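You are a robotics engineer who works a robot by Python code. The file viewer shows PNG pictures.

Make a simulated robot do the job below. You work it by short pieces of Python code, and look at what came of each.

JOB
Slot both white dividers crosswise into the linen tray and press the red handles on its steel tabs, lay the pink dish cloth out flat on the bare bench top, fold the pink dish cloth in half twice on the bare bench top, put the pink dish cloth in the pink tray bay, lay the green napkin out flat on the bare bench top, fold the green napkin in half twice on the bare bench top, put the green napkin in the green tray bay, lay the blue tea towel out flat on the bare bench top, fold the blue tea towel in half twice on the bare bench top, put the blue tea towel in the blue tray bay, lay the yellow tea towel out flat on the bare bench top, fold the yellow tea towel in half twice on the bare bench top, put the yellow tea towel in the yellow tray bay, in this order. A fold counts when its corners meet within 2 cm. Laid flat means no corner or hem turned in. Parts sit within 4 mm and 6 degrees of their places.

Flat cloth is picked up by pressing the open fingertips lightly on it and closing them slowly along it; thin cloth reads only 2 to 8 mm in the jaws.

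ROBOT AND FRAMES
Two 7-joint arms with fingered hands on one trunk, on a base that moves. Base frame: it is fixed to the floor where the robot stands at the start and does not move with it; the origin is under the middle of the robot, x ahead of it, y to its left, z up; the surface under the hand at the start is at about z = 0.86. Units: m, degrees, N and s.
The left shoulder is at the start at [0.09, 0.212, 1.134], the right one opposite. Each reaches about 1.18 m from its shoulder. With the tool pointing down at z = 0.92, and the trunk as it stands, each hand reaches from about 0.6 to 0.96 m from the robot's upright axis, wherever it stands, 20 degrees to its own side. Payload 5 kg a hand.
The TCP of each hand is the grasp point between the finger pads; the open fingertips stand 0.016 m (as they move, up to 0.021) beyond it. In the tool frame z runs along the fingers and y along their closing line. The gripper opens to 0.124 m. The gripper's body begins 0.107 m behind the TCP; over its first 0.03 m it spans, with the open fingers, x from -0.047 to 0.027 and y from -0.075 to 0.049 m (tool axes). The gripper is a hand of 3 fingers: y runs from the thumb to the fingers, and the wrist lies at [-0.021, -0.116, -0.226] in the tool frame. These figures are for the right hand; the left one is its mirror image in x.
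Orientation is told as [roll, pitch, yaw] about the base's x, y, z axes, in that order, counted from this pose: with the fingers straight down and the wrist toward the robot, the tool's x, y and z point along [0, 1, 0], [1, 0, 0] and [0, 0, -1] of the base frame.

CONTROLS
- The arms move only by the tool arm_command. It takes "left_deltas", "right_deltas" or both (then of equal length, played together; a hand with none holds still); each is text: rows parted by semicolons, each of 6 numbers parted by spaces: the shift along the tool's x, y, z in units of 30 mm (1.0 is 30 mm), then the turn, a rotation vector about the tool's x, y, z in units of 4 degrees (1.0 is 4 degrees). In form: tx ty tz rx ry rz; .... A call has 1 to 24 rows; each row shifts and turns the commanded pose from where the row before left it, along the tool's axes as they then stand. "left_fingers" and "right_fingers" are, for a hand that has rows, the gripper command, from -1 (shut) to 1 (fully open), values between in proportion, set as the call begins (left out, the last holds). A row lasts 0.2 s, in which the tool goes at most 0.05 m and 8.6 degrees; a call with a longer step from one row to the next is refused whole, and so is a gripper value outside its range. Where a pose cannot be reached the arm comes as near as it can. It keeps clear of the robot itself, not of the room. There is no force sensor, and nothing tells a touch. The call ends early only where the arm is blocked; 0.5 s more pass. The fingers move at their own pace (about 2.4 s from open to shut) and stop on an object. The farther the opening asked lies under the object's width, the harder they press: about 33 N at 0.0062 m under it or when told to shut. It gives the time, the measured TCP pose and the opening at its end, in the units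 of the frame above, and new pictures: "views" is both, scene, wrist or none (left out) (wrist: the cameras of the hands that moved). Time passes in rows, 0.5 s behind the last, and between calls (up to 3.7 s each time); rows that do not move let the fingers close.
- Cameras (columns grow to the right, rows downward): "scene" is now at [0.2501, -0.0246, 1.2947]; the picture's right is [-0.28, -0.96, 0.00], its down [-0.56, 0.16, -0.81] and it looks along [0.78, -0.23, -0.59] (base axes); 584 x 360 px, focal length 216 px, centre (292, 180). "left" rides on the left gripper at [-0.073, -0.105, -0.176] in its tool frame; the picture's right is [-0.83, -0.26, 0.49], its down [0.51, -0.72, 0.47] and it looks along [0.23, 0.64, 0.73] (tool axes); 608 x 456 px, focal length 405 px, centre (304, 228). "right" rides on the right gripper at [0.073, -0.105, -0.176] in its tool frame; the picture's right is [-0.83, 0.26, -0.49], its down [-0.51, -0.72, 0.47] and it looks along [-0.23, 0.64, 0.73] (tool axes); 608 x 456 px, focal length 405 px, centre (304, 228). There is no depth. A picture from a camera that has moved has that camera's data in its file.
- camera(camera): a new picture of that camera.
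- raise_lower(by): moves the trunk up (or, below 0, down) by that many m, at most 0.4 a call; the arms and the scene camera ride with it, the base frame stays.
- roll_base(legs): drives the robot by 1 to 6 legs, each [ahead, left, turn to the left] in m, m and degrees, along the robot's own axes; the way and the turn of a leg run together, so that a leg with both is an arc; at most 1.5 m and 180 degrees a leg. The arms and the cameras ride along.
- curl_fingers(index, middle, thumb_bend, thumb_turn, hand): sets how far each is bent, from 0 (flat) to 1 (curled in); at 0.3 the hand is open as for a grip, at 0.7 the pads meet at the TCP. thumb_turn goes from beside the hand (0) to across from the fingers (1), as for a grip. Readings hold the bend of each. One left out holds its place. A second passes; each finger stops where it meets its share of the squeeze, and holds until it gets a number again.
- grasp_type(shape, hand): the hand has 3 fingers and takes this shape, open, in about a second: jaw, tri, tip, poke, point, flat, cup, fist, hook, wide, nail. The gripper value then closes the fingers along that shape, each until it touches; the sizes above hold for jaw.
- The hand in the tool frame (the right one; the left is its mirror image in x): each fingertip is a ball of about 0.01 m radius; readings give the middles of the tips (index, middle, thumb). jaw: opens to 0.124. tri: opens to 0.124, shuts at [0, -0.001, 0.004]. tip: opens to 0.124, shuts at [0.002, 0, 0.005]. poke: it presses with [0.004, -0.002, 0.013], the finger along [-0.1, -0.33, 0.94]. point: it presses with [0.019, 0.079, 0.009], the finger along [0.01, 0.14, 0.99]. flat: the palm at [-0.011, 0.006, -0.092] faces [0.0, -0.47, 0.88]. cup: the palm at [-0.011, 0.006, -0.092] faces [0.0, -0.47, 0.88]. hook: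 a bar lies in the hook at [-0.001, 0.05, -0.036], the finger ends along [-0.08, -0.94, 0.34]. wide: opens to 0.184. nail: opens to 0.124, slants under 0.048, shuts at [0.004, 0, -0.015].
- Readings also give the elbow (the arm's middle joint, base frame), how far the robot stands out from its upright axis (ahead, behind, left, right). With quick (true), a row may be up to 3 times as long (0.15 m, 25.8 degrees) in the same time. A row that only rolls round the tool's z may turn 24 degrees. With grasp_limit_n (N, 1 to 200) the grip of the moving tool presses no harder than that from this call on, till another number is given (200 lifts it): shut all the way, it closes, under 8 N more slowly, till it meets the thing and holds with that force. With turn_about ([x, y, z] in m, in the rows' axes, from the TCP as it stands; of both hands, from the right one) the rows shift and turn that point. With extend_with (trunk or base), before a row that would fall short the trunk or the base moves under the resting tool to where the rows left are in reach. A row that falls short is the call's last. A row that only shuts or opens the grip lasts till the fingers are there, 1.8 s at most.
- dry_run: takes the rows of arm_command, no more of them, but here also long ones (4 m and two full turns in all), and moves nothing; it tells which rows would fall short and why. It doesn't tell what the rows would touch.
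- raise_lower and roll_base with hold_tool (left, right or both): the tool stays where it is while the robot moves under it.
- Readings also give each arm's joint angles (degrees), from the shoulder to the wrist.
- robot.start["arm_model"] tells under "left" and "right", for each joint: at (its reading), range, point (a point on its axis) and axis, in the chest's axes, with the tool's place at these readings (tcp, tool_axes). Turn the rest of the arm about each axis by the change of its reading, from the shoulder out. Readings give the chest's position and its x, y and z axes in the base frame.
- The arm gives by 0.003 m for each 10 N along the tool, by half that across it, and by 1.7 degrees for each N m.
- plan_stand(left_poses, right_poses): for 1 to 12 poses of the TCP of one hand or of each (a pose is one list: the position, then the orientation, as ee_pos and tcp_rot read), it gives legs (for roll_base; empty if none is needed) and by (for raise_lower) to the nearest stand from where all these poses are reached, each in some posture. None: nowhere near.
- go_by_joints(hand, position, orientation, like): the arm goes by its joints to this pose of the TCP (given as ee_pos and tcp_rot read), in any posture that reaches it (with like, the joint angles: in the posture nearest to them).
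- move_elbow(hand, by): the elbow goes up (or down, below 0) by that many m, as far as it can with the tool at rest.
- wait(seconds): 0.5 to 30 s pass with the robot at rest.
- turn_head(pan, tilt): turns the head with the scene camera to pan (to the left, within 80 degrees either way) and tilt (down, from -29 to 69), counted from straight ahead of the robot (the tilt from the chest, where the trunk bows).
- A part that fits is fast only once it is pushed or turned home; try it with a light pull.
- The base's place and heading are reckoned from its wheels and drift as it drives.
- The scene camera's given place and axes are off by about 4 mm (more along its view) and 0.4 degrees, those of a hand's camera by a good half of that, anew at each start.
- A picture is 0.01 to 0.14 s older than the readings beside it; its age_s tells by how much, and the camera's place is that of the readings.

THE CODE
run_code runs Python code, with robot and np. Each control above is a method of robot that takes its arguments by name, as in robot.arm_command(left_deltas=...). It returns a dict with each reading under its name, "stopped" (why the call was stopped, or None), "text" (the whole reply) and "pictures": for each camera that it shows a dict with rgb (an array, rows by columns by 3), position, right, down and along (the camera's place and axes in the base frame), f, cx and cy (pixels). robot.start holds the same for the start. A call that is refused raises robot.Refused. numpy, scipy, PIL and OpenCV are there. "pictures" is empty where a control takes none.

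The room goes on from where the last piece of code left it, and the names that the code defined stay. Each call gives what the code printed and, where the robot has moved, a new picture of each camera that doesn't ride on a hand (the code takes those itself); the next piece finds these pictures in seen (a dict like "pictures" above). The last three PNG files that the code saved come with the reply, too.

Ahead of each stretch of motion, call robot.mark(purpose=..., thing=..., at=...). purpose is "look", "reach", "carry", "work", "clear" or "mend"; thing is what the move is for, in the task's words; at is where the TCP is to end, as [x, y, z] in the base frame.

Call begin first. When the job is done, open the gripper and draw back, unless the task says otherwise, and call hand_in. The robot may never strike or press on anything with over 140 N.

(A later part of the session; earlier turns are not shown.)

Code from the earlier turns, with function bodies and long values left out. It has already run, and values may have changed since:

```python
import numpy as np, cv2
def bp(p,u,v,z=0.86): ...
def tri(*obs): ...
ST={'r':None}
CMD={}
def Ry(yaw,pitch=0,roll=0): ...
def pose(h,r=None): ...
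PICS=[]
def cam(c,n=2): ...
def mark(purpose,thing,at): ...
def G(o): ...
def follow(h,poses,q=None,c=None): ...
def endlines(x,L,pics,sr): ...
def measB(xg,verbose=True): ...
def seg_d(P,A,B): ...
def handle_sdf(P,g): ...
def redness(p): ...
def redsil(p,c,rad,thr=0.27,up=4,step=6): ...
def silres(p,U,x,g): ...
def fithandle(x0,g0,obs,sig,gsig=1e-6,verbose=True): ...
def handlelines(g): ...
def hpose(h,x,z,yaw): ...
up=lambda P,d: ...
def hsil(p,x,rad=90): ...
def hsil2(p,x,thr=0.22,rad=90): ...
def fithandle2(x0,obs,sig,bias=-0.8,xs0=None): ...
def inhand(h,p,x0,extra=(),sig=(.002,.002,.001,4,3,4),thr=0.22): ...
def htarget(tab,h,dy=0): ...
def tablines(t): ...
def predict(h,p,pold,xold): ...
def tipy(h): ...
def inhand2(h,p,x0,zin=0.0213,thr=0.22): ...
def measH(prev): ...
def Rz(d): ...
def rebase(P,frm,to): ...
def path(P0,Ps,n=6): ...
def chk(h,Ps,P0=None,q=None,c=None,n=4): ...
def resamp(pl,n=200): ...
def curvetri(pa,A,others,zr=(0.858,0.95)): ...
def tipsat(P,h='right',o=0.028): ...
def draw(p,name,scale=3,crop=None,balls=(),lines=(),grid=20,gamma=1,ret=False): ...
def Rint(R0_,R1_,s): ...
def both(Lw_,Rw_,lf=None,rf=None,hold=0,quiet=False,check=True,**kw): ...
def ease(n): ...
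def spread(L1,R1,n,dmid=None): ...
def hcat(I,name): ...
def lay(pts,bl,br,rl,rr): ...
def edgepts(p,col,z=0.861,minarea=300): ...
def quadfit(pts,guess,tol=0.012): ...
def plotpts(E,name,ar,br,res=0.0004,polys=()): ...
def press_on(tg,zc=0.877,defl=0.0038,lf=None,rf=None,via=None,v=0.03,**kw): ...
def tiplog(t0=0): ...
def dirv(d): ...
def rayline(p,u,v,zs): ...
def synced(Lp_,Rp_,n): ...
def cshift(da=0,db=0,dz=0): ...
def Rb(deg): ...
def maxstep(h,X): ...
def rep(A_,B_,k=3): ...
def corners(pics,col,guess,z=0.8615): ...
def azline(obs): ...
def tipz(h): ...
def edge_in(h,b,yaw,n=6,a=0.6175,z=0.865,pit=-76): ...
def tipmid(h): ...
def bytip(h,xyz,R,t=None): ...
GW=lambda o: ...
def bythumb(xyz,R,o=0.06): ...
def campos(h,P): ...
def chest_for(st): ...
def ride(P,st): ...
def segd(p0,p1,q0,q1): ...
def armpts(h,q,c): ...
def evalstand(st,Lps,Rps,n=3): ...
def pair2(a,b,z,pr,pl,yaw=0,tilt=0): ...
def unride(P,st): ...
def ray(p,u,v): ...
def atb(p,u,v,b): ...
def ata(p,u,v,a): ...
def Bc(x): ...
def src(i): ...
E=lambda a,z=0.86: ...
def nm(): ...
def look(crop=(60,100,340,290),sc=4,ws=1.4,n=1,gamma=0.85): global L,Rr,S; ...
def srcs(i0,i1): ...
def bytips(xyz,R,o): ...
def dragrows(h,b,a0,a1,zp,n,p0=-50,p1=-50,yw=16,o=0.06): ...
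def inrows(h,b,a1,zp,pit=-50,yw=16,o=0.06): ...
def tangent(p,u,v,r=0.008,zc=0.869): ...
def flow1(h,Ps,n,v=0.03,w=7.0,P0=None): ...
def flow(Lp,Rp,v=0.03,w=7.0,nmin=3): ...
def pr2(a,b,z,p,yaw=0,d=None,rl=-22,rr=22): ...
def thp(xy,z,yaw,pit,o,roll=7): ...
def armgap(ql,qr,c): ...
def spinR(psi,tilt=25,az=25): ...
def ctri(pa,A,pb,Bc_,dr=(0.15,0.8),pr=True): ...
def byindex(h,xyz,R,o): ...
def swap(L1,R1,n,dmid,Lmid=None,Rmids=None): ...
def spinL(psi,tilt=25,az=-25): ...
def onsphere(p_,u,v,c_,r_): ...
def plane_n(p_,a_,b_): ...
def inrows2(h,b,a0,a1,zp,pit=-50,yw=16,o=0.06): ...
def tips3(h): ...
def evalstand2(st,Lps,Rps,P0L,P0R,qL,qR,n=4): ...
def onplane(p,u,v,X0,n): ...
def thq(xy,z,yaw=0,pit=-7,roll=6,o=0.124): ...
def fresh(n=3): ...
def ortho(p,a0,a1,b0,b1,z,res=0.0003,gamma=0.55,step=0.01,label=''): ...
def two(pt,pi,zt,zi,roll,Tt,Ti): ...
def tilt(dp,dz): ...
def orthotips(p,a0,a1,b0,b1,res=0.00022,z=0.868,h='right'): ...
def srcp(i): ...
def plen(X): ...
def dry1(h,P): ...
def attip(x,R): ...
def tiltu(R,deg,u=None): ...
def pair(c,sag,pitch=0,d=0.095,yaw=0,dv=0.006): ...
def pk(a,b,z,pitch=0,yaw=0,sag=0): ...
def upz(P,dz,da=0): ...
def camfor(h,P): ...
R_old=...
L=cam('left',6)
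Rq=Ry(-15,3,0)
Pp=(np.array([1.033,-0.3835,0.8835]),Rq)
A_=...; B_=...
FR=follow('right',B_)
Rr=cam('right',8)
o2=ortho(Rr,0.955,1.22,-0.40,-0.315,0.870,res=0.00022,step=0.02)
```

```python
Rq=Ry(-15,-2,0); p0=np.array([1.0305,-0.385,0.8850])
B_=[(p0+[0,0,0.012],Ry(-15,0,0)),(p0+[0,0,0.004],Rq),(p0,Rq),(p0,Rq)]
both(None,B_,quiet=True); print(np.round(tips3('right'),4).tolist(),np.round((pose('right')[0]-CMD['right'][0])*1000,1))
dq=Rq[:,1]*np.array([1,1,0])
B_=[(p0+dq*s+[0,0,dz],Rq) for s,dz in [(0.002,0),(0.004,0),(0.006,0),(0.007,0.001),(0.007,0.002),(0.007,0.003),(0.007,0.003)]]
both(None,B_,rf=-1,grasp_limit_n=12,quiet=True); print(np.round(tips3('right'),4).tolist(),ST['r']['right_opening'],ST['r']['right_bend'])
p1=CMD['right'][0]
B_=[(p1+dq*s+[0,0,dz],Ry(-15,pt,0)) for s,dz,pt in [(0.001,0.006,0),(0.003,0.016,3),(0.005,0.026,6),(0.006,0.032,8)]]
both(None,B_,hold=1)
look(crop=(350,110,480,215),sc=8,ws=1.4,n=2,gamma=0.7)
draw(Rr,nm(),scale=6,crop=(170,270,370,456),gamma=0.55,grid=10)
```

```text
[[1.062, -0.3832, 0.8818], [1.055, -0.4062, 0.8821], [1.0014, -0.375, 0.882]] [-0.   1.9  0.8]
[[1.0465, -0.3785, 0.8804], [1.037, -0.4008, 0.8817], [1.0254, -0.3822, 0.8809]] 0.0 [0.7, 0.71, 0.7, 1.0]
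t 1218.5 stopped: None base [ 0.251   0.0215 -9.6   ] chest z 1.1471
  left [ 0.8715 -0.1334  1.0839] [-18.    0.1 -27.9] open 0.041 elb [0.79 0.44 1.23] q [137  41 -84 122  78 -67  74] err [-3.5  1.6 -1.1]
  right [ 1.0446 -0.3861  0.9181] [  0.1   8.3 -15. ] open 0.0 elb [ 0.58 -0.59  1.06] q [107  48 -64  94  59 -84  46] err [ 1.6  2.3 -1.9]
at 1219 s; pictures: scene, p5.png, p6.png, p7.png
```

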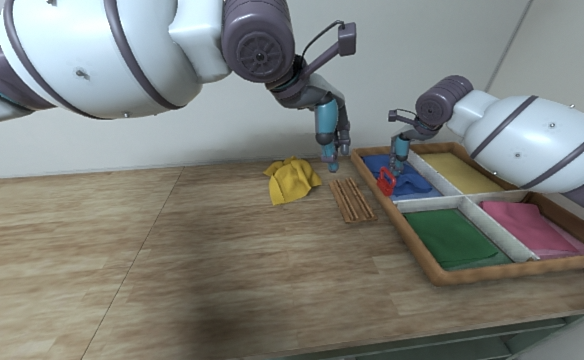

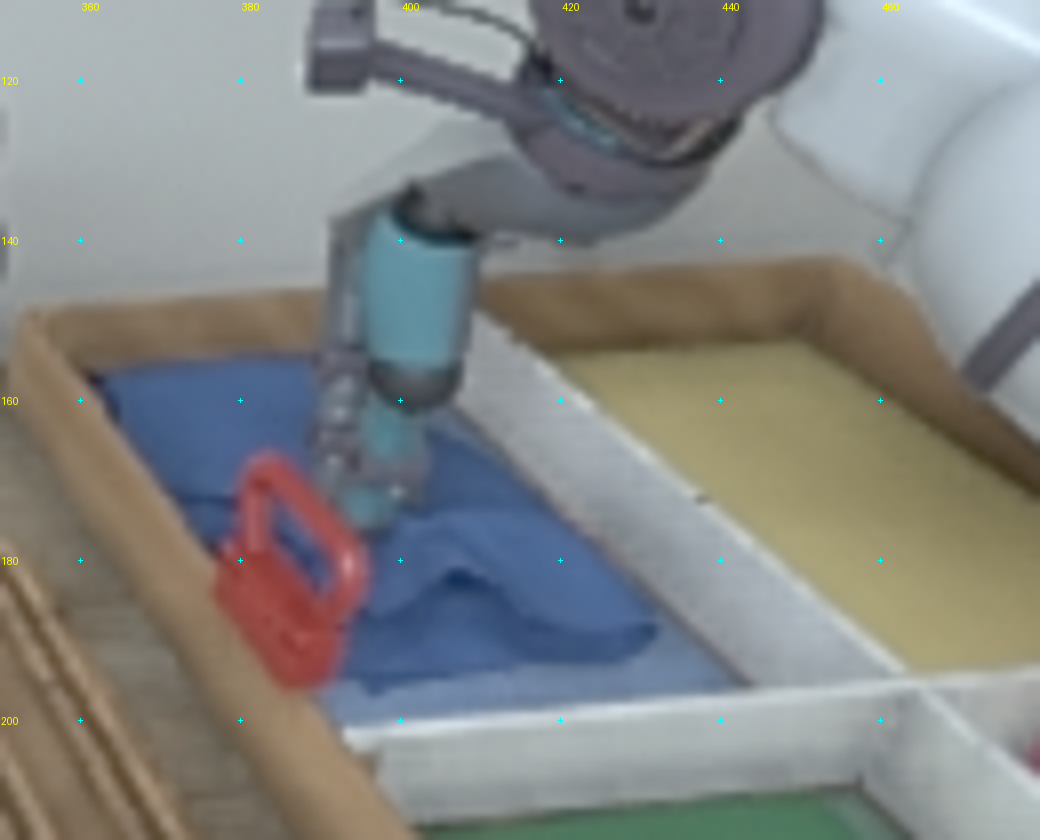

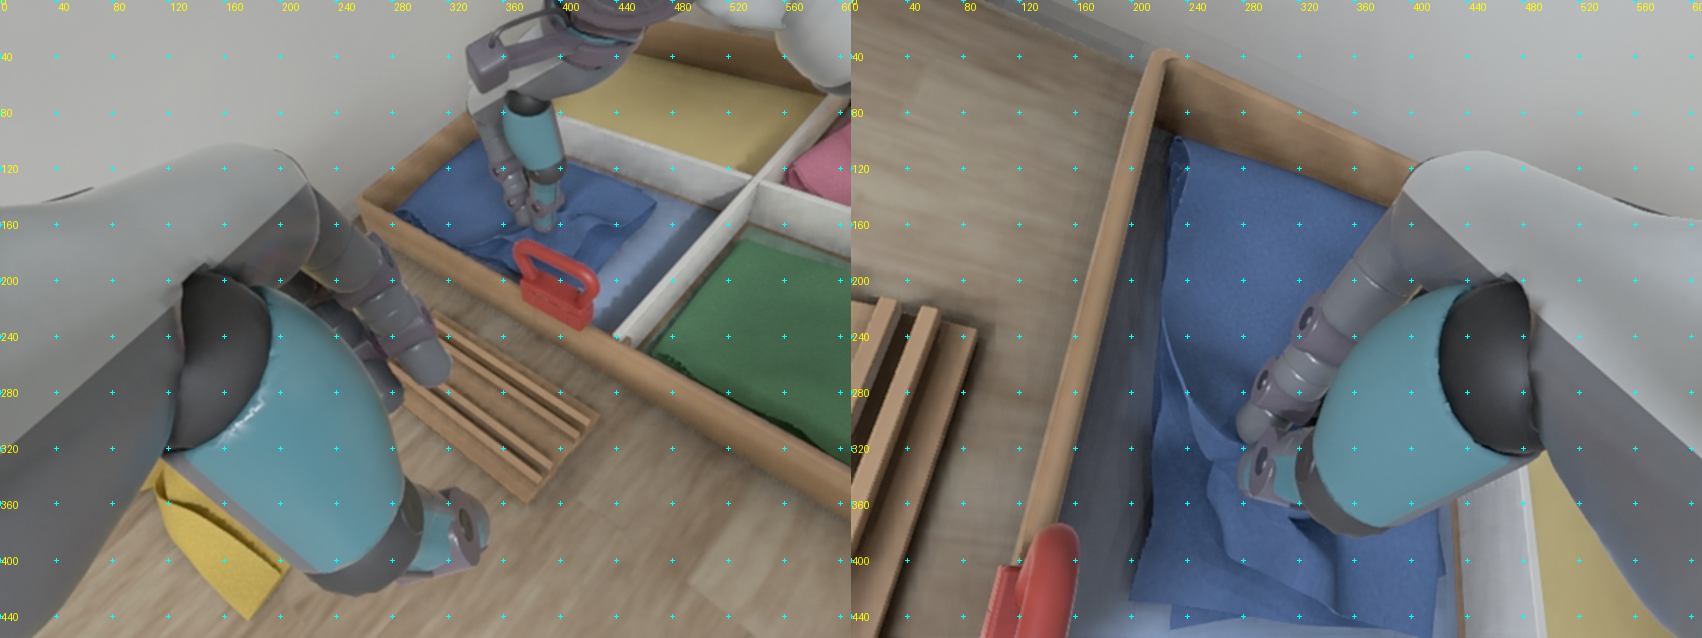

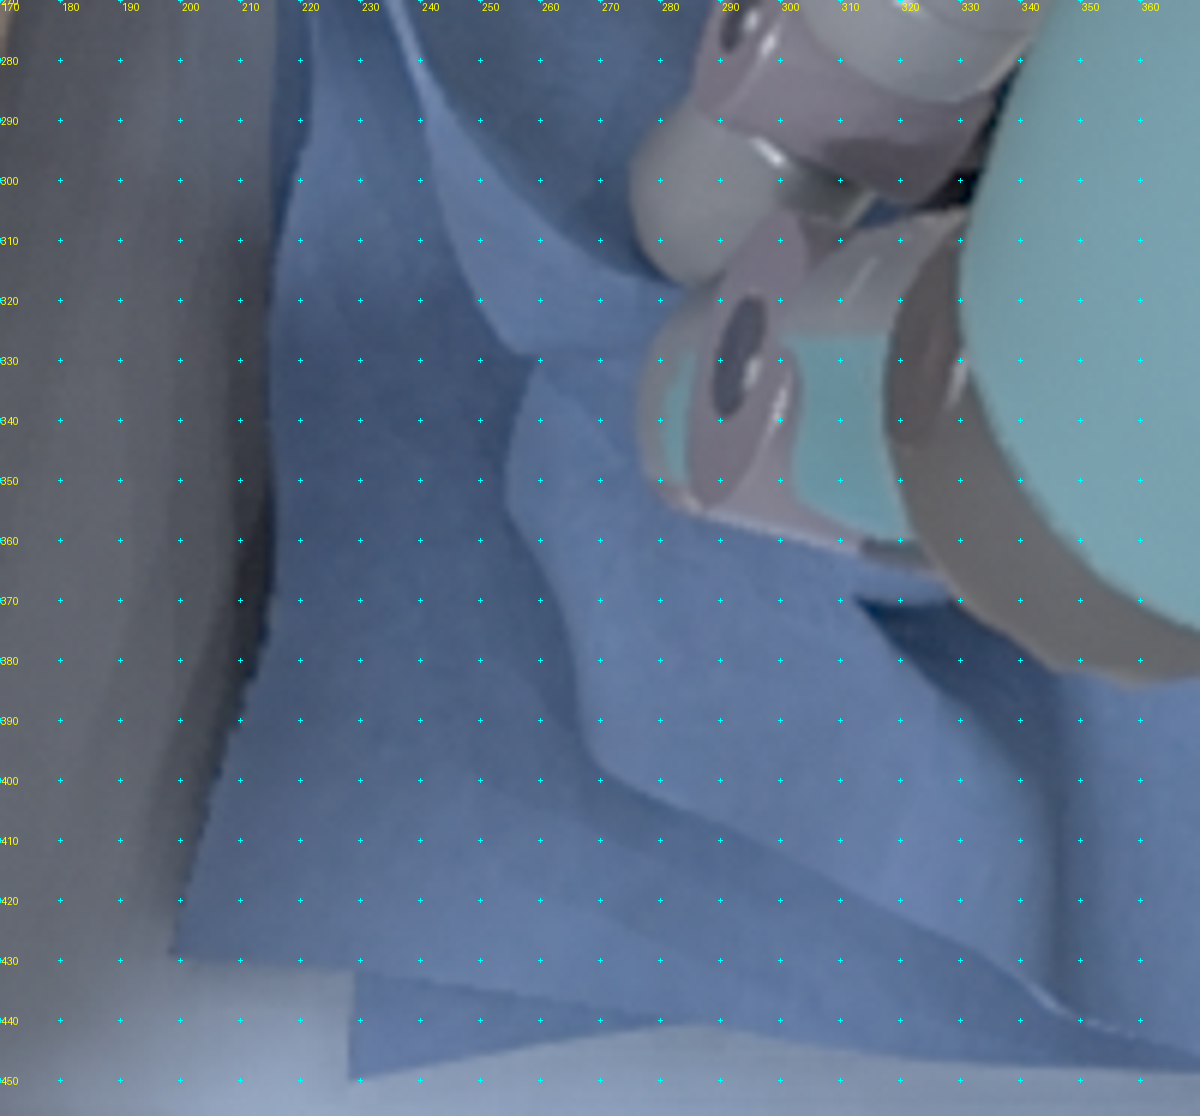

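```python
L=cam('left',6); Rr=cam('right',6); S=cam('scene',6)
draw(L,nm(),scale=8,crop=(330,120,480,240),gamma=0.55,grid=10)
draw(S,nm(),scale=16,crop=(372,160,440,205),gamma=0.55,grid=5)
hcat([ortho(Rr,0.95,1.10,-0.52,-0.32,0.868,res=0.00016)],nm())
print(np.round(bp(Rr,198,429,0.869),4),np.round(bp(Rr,228,450,0.867),4))
```

```text
[ 0.9831 -0.3525  0.869 ] [ 0.9747 -0.3713  0.867 ]
at 1219 s; pictures: p8.png, p9.png, p10.png
```

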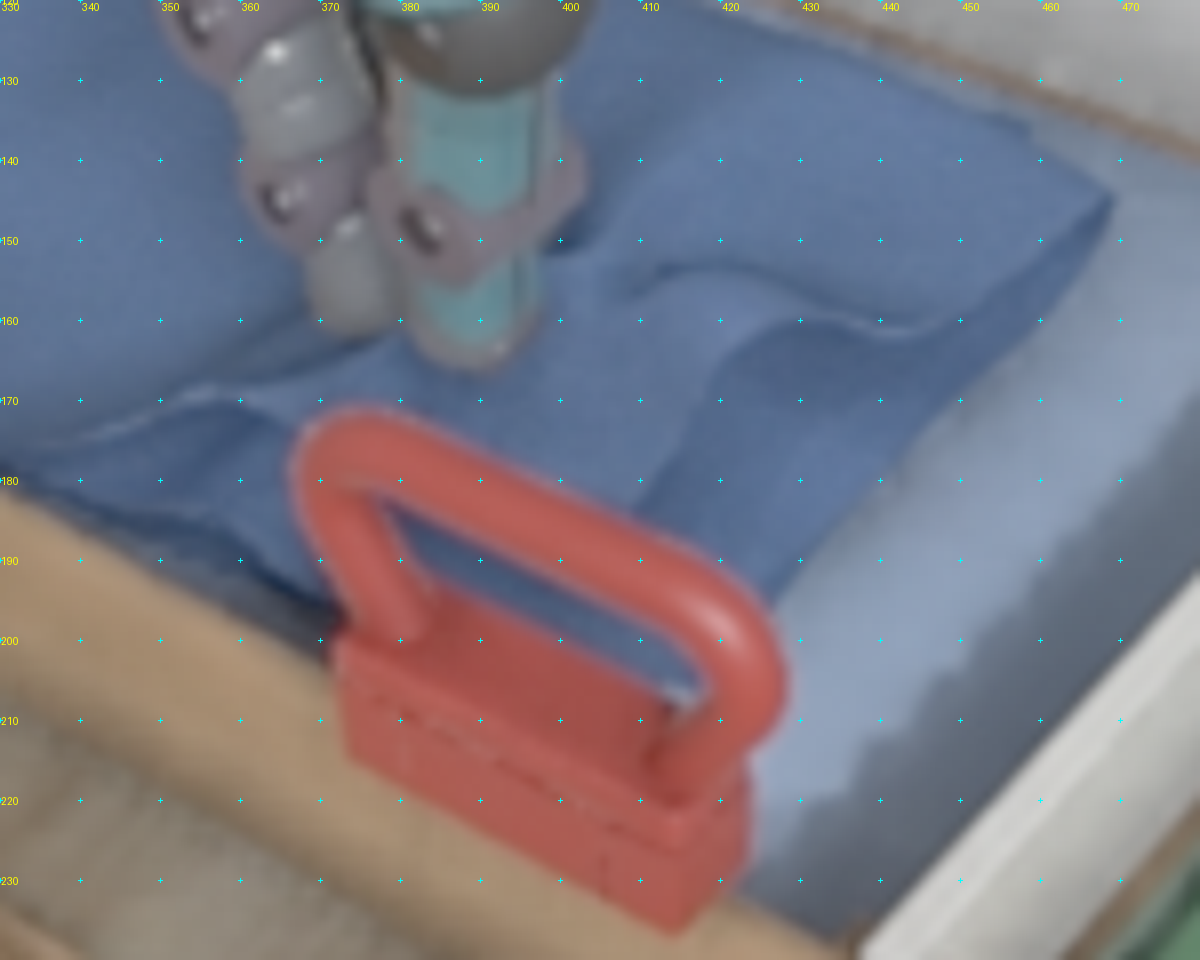

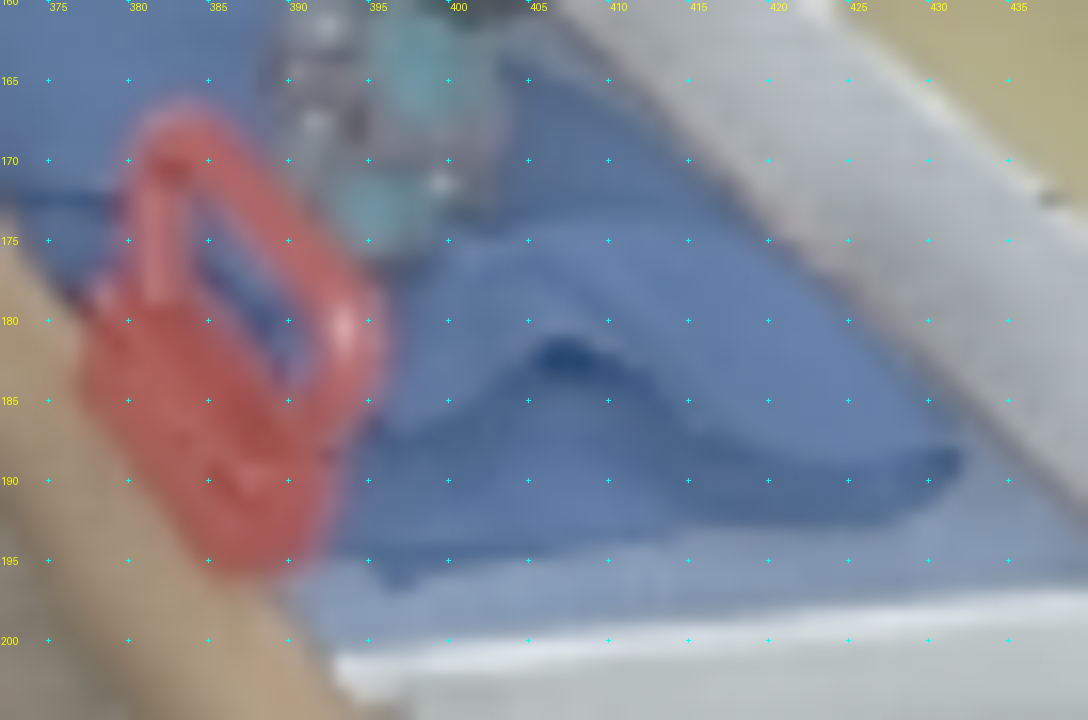

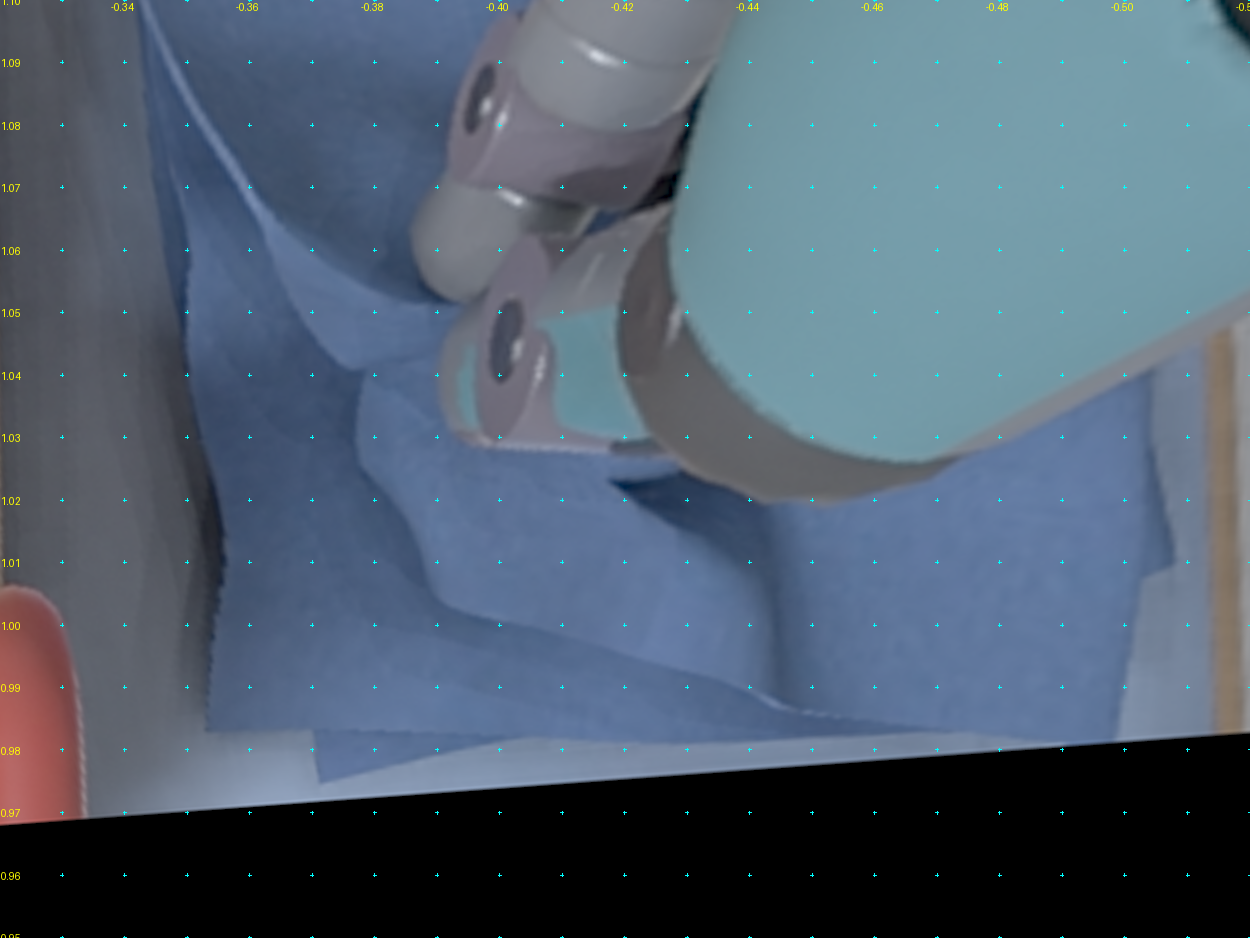

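```python
p1,R1=CMD['right']
B_=[(p1+np.array([0.005,-0.008,0.021])*s,Ry(-15,8+4*s,0)) for s in (0.25,0.7,1)]
mark('mend','blue tea towel',B_[-1][0])
both(None,B_,hold=1)
L=cam('left',4); Rr=cam('right',4); S=cam('scene',4)
draw(Rr,nm(),scale=6,crop=(170,270,400,456),gamma=0.55,grid=10)
hcat([draw(L,None,scale=6,crop=(330,110,480,230),gamma=0.55,grid=10,ret=True),draw(S,None,scale=12,crop=(372,145,440,205),gamma=0.55,grid=5,ret=True)],nm())
```

```text
t 1219.5 stopped: None base [ 0.2509  0.0215 -9.6   ] chest z 1.1471
  left [ 0.8715 -0.1335  1.0839] [-18.    0.1 -27.9] open 0.041 elb [0.79 0.44 1.23] q [137  41 -84 122  78 -67  74] err [-3.5  1.5 -1.1]
  right [ 1.0489 -0.3942  0.9393] [  0.2  12.  -15. ] open 0.0 elb [ 0.59 -0.58  1.06] q [110  46 -63  89  63 -88  42] err [ 0.8  2.2 -1.7]
at 1220 s; pictures: scene, p11.png, p12.png
```

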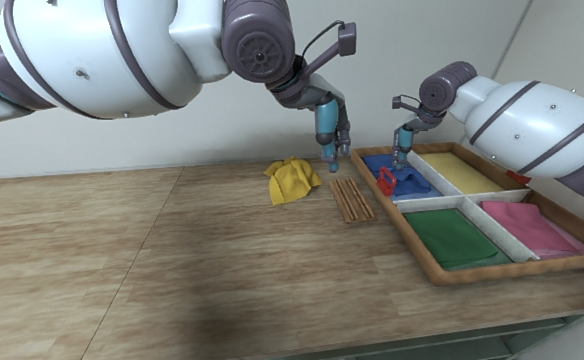

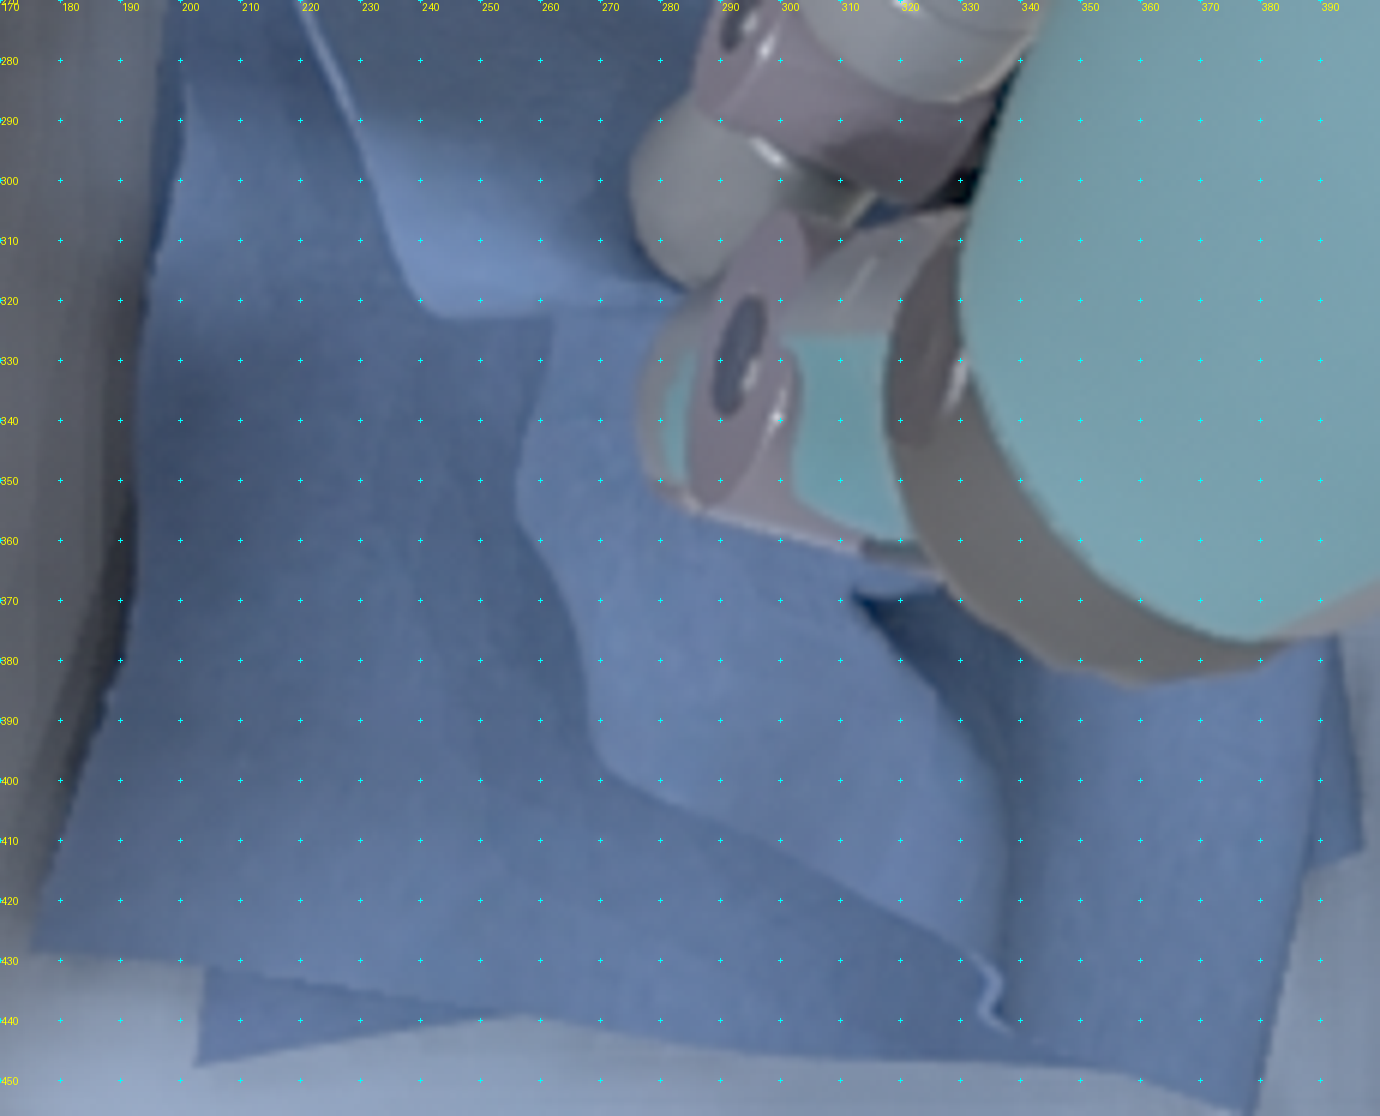

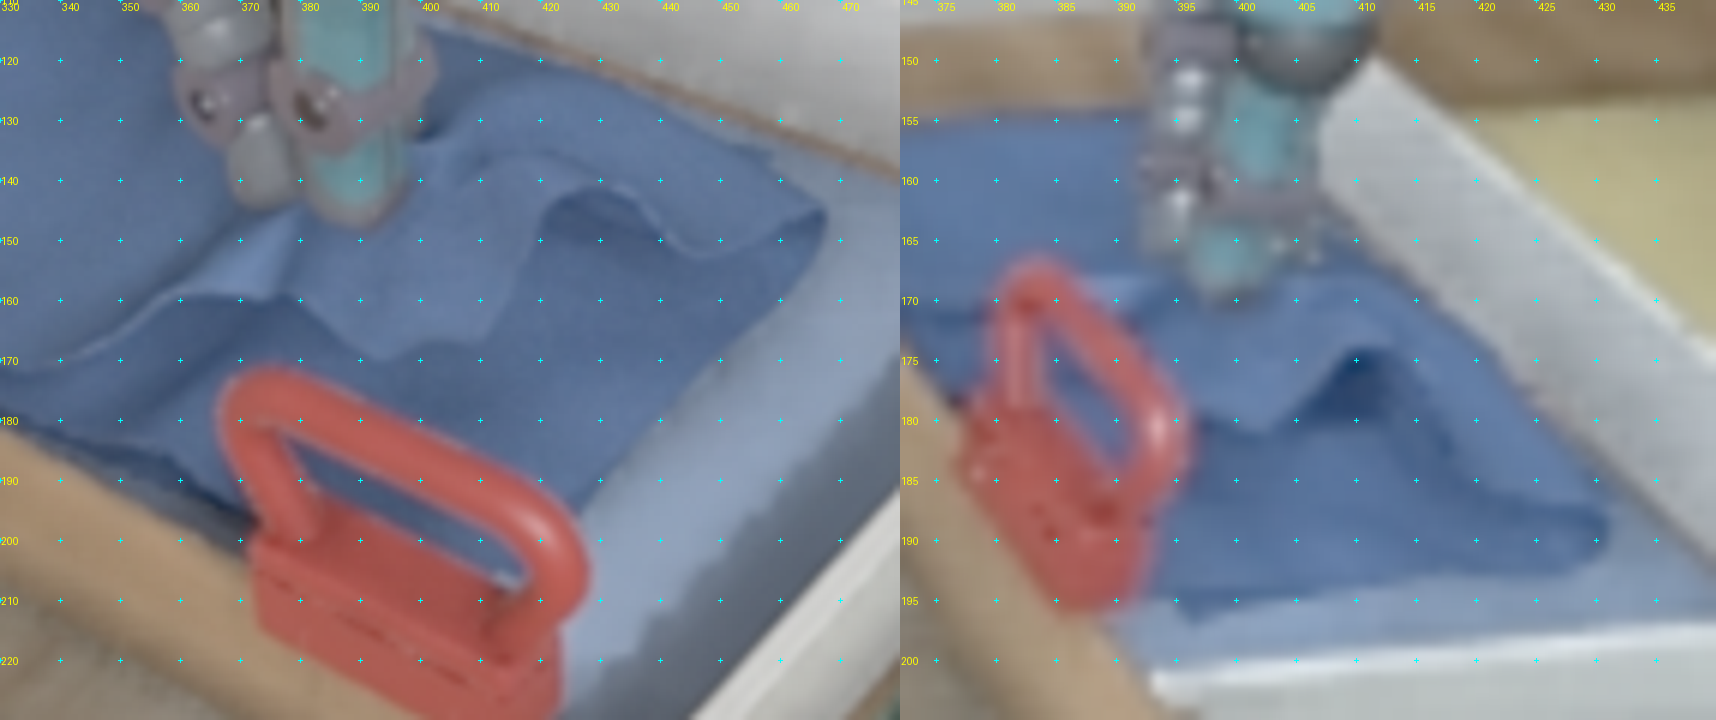

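```python
pe=np.array([1.053,-0.394,0.899])
B_=[(np.array([1.050,-0.396,0.930]),Ry(-13,10,0)),(np.array([1.052,-0.395,0.913]),Ry(-10,6,0)),(pe+[0,0,0.003],Ry(-7,2,0)),(pe,Ry(-6,0,0))]
mark('mend','blue tea towel',pe)
both(None,B_,quiet=True)
Rs=Ry(0,-11,10); PT=bythumb([0.9885,-0.3575,0.897],Rs,0.07)
B_=[(pe+[0,0,0.003],Ry(-6,0,0)),(pe+[0,0,0.009],Ry(-6,-1,1)),(pe+[-0.001,0.001,0.018],Ry(-5,-2,2)),(pe+[-0.005,0.006,0.026],Ry(-4,-4,4)),(pe+[-0.012,0.017,0.026],Ry(-2,-7,7)),(PT[0]+[0.003,-0.004,0.007],Ry(0,-10,9)),PT]
both(None,B_,rf=G(0.07),hold=1)
print(np.round(tips3('right'),4).tolist())
Rr=cam('right',5); L=cam('left',3)
draw(Rr,nm(),scale=4,crop=(130,230,430,456),gamma=0.55,grid=20)
hcat([orthotips(Rr,0.95,1.10,-0.46,-0.32,res=0.00016),draw(L,None,scale=6,crop=(330,110,480,230),gamma=0.55,grid=10,ret=True)],nm())
```

```text
t 1222.7 stopped: None base [ 0.251   0.0215 -9.6   ] chest z 1.147
  left [ 0.8715 -0.1337  1.084 ] [-18.1   0.2 -28. ] open 0.041 elb [0.79 0.43 1.23] q [137  41 -84 122  78 -67  74] err [-3.5  1.3 -1. ]
  right [ 1.0339 -0.3562  0.9081] [ 10.  -10.8  -0.2] open 0.0682 elb [ 0.5  -0.63  1.02] q [ 96  57 -58 105  58 -57  40] err [ 0.8  1.8 -0.6]
[[1.079, -0.3466, 0.913], [1.079, -0.3715, 0.9088], [0.99, -0.3557, 0.8966]]
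at 1223 s; pictures: scene, p13.png, p14.png
```

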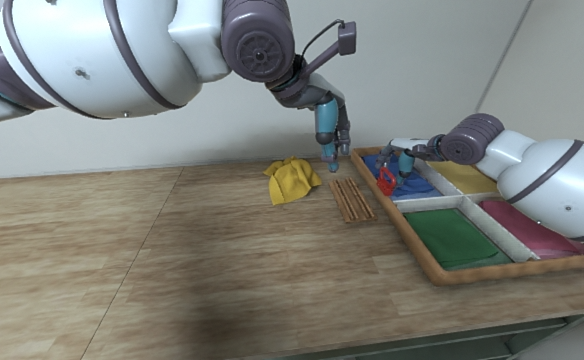

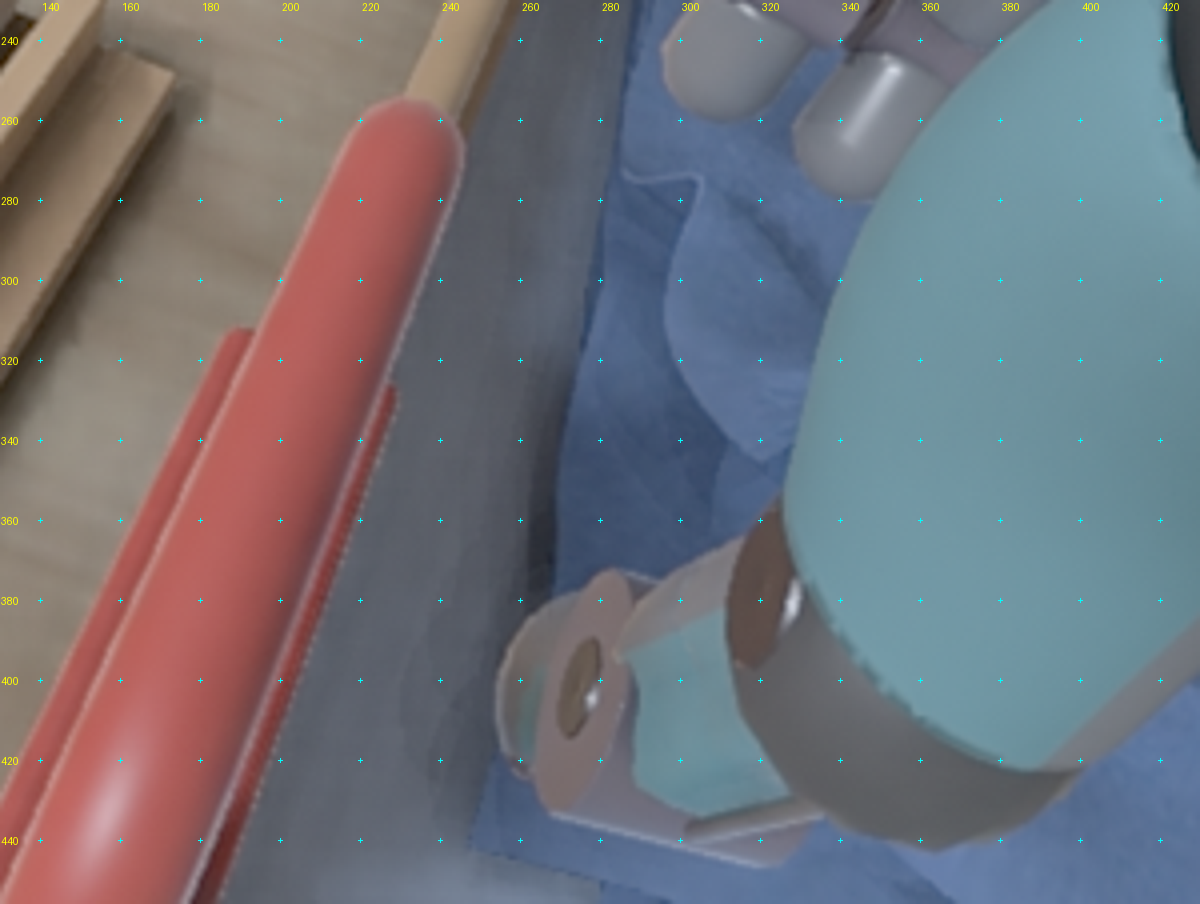

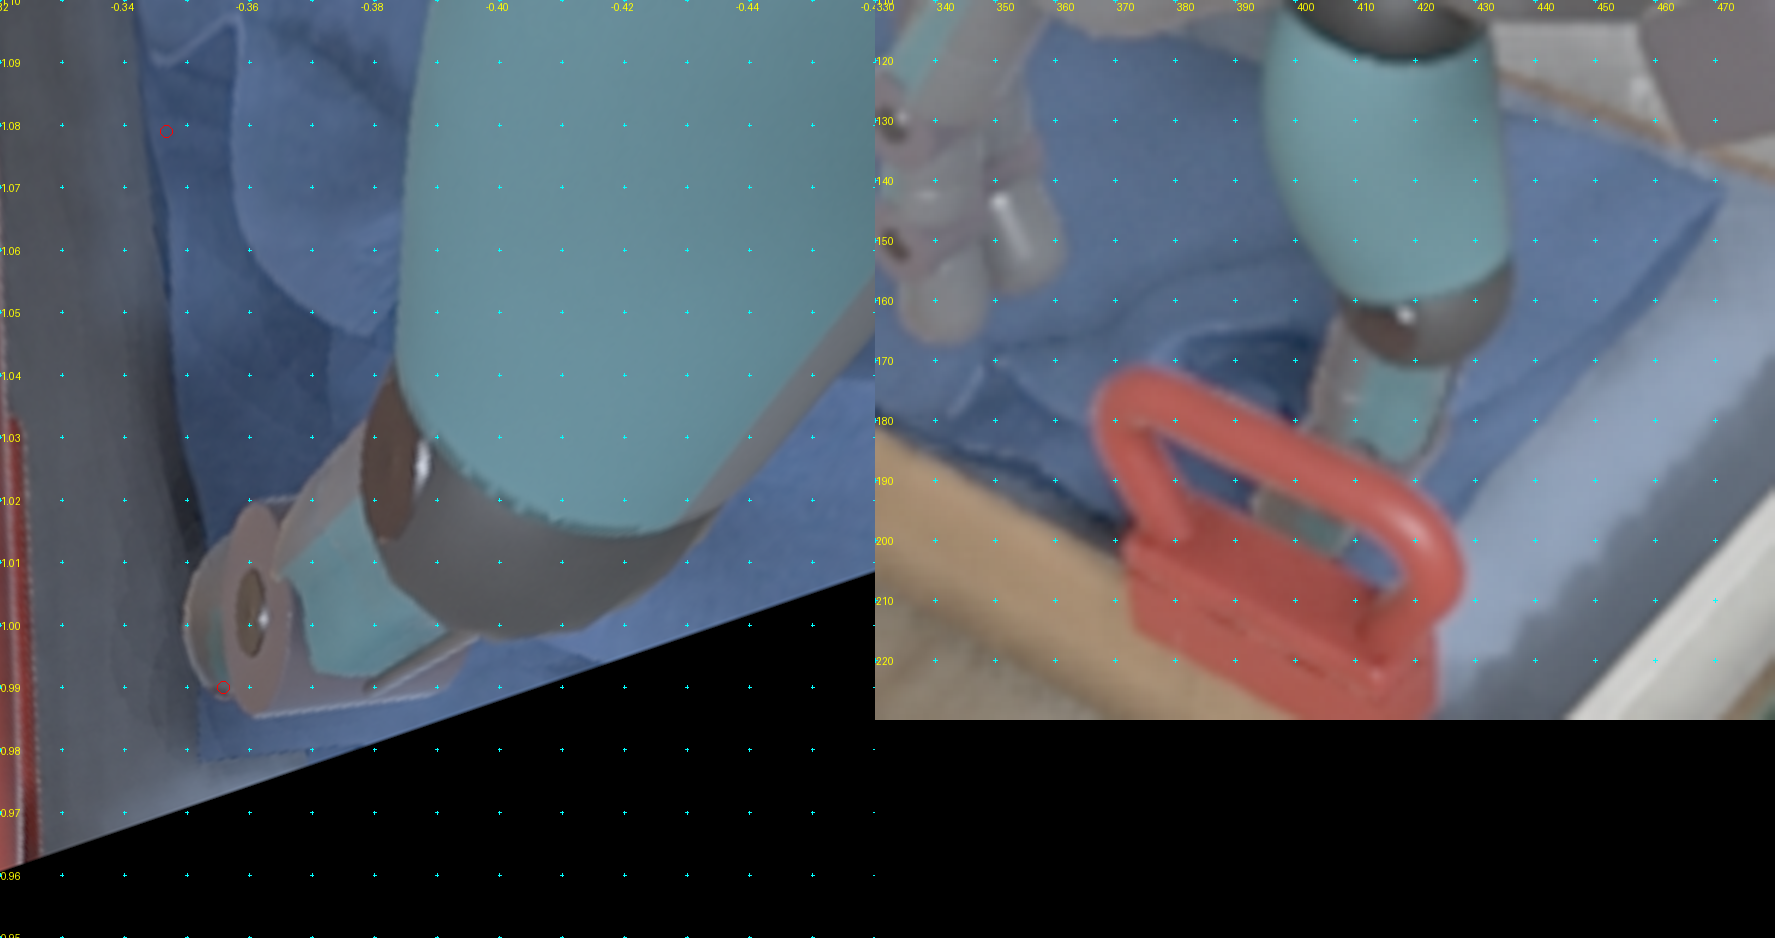

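```python
p,R=CMD['right']; th=tips3('right')[2]; d=np.array([0.9830,-0.3555,0.8772])-th; print(d)
mark('mend','blue tea towel',p+d)
B_=[(p+d*[0.7,0.7,0.35],R),(p+d*[1,1,0.75],R),(p+d,R),(p+d,R)]
both(None,B_,quiet=True); print(np.round(tips3('right'),4).tolist(),np.round((pose('right')[0]-CMD['right'][0])*1000,1))
Ra=cam('right',3)
p,R=CMD['right']; st_=np.array([-0.009,-0.0095,0])
B_=[(p+st_*s,R) for s in (0.2,0.55,0.9,1)]
both(None,B_,quiet=True); print(np.round(tips3('right'),4).tolist(),np.round((pose('right')[0]-CMD['right'][0])*1000,1))
Rb=cam('right',3)
hcat([draw(Ra,None,scale=5,crop=(200,330,360,456),gamma=0.55,grid=20,ret=True),draw(Rb,None,scale=5,crop=(200,330,360,456),gamma=0.55,grid=20,ret=True)],nm())
S=cam('scene',5); draw(S,nm(),scale=14,crop=(372,155,445,210),gamma=0.55,grid=5)
```

```text
[-0.007   0.0002 -0.0194]
[[1.073, -0.3471, 0.8957], [1.0731, -0.3719, 0.8916], [0.9838, -0.3551, 0.8789]] [1.9 1.  1.8]
[[1.0648, -0.3566, 0.8958], [1.0649, -0.3815, 0.8916], [0.9769, -0.3656, 0.8784]] [2.6 1.1 1.7]
at 1225 s; pictures: scene, p15.png, p16.png
```

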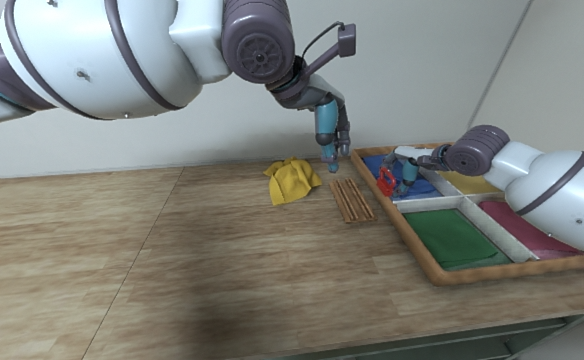

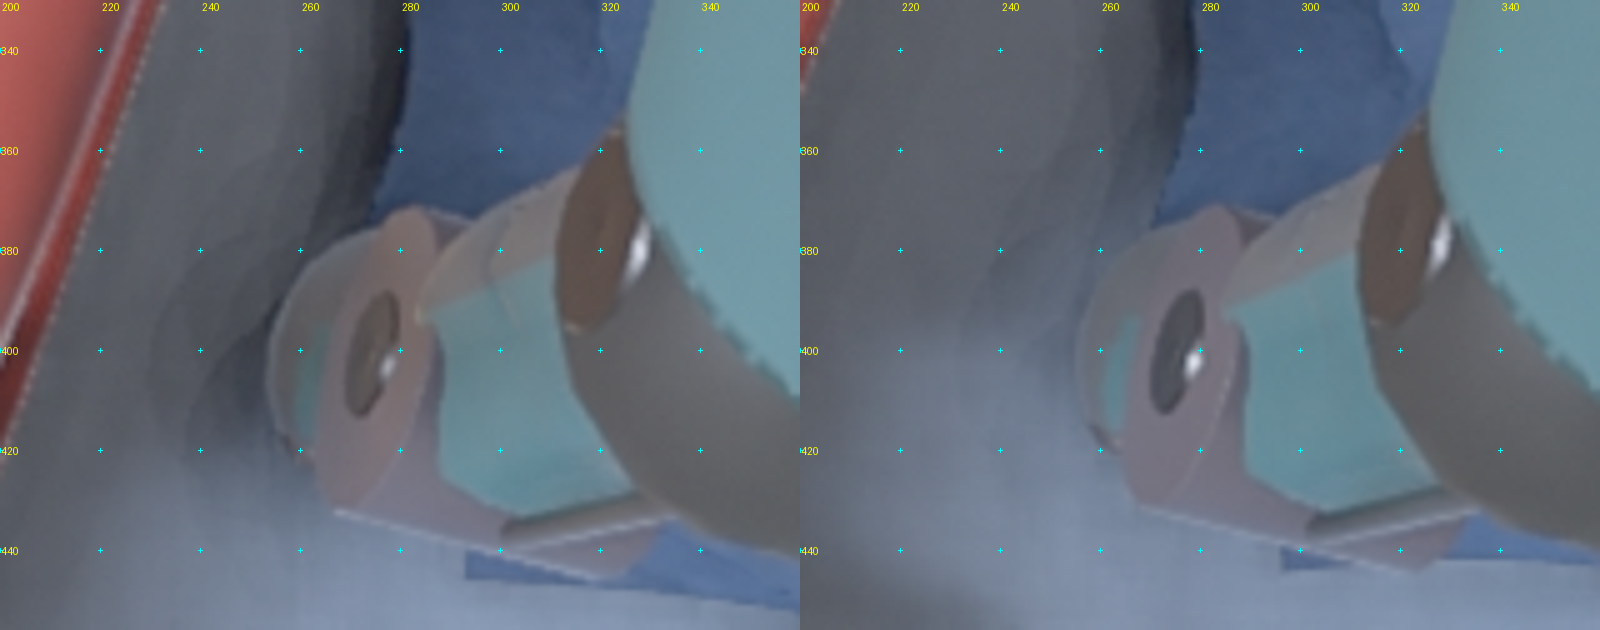

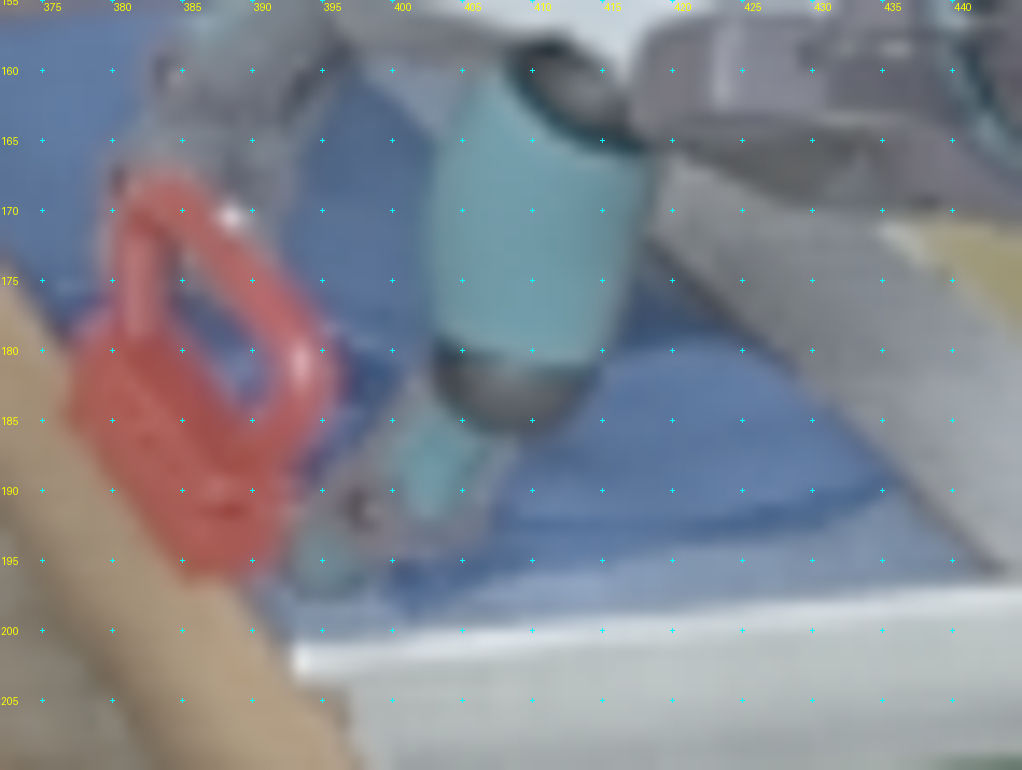

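```python
p,R=CMD['right']
Pn=(np.array([0.992,-0.392,0.912]),Ry(14,-4,12))
B_=[(p+[0,0,0.006],R),(p+[-0.001,-0.002,0.016],R),(p+[-0.008,-0.009,0.023],Ry(4,-9,11)),(p+[-0.017,-0.016,0.026],Ry(9,-6,12)),(Pn[0]+[0.004,0.002,0],Ry(13,-4,12)),Pn]
mark('mend','blue tea towel',Pn[0])
both(None,B_,rf=G(0.024),hold=1)
print(np.round(tips3('right'),4).tolist(),ST['r']['right_bend'])
Rr=cam('right',6); L=cam('left',3)
draw(Rr,nm(),scale=5,crop=(150,250,400,456),gamma=0.55,grid=20)
hcat([orthotips(Rr,0.95,1.08,-0.44,-0.32,res=0.00014),draw(L,None,scale=6,crop=(330,110,480,230),gamma=0.55,grid=10,ret=True)],nm())
```

```text
t 1227.1 stopped: None base [ 0.2509  0.0215 -9.6   ] chest z 1.1487
  left [ 0.8716 -0.1336  1.0839] [-18.1   0.2 -27.9] open 0.041 elb [0.79 0.44 1.23] q [137  41 -84 122  78 -67  74] err [-3.4  1.4 -1.1]
  right [ 0.9934 -0.3906  0.9112] [12.1 -4.1 13.8] open 0.0239 elb [ 0.47 -0.64  1.04] q [ 98  61 -58 100  82 -58  14] err [ 1.4  1.4 -0.8]
[[1.0123, -0.3776, 0.9097], [1.019, -0.3989, 0.9045], [0.9714, -0.3956, 0.9065]] [0.63, 0.62, 0.62, 1.0]
at 1227 s; pictures: scene, p17.png, p18.png
```

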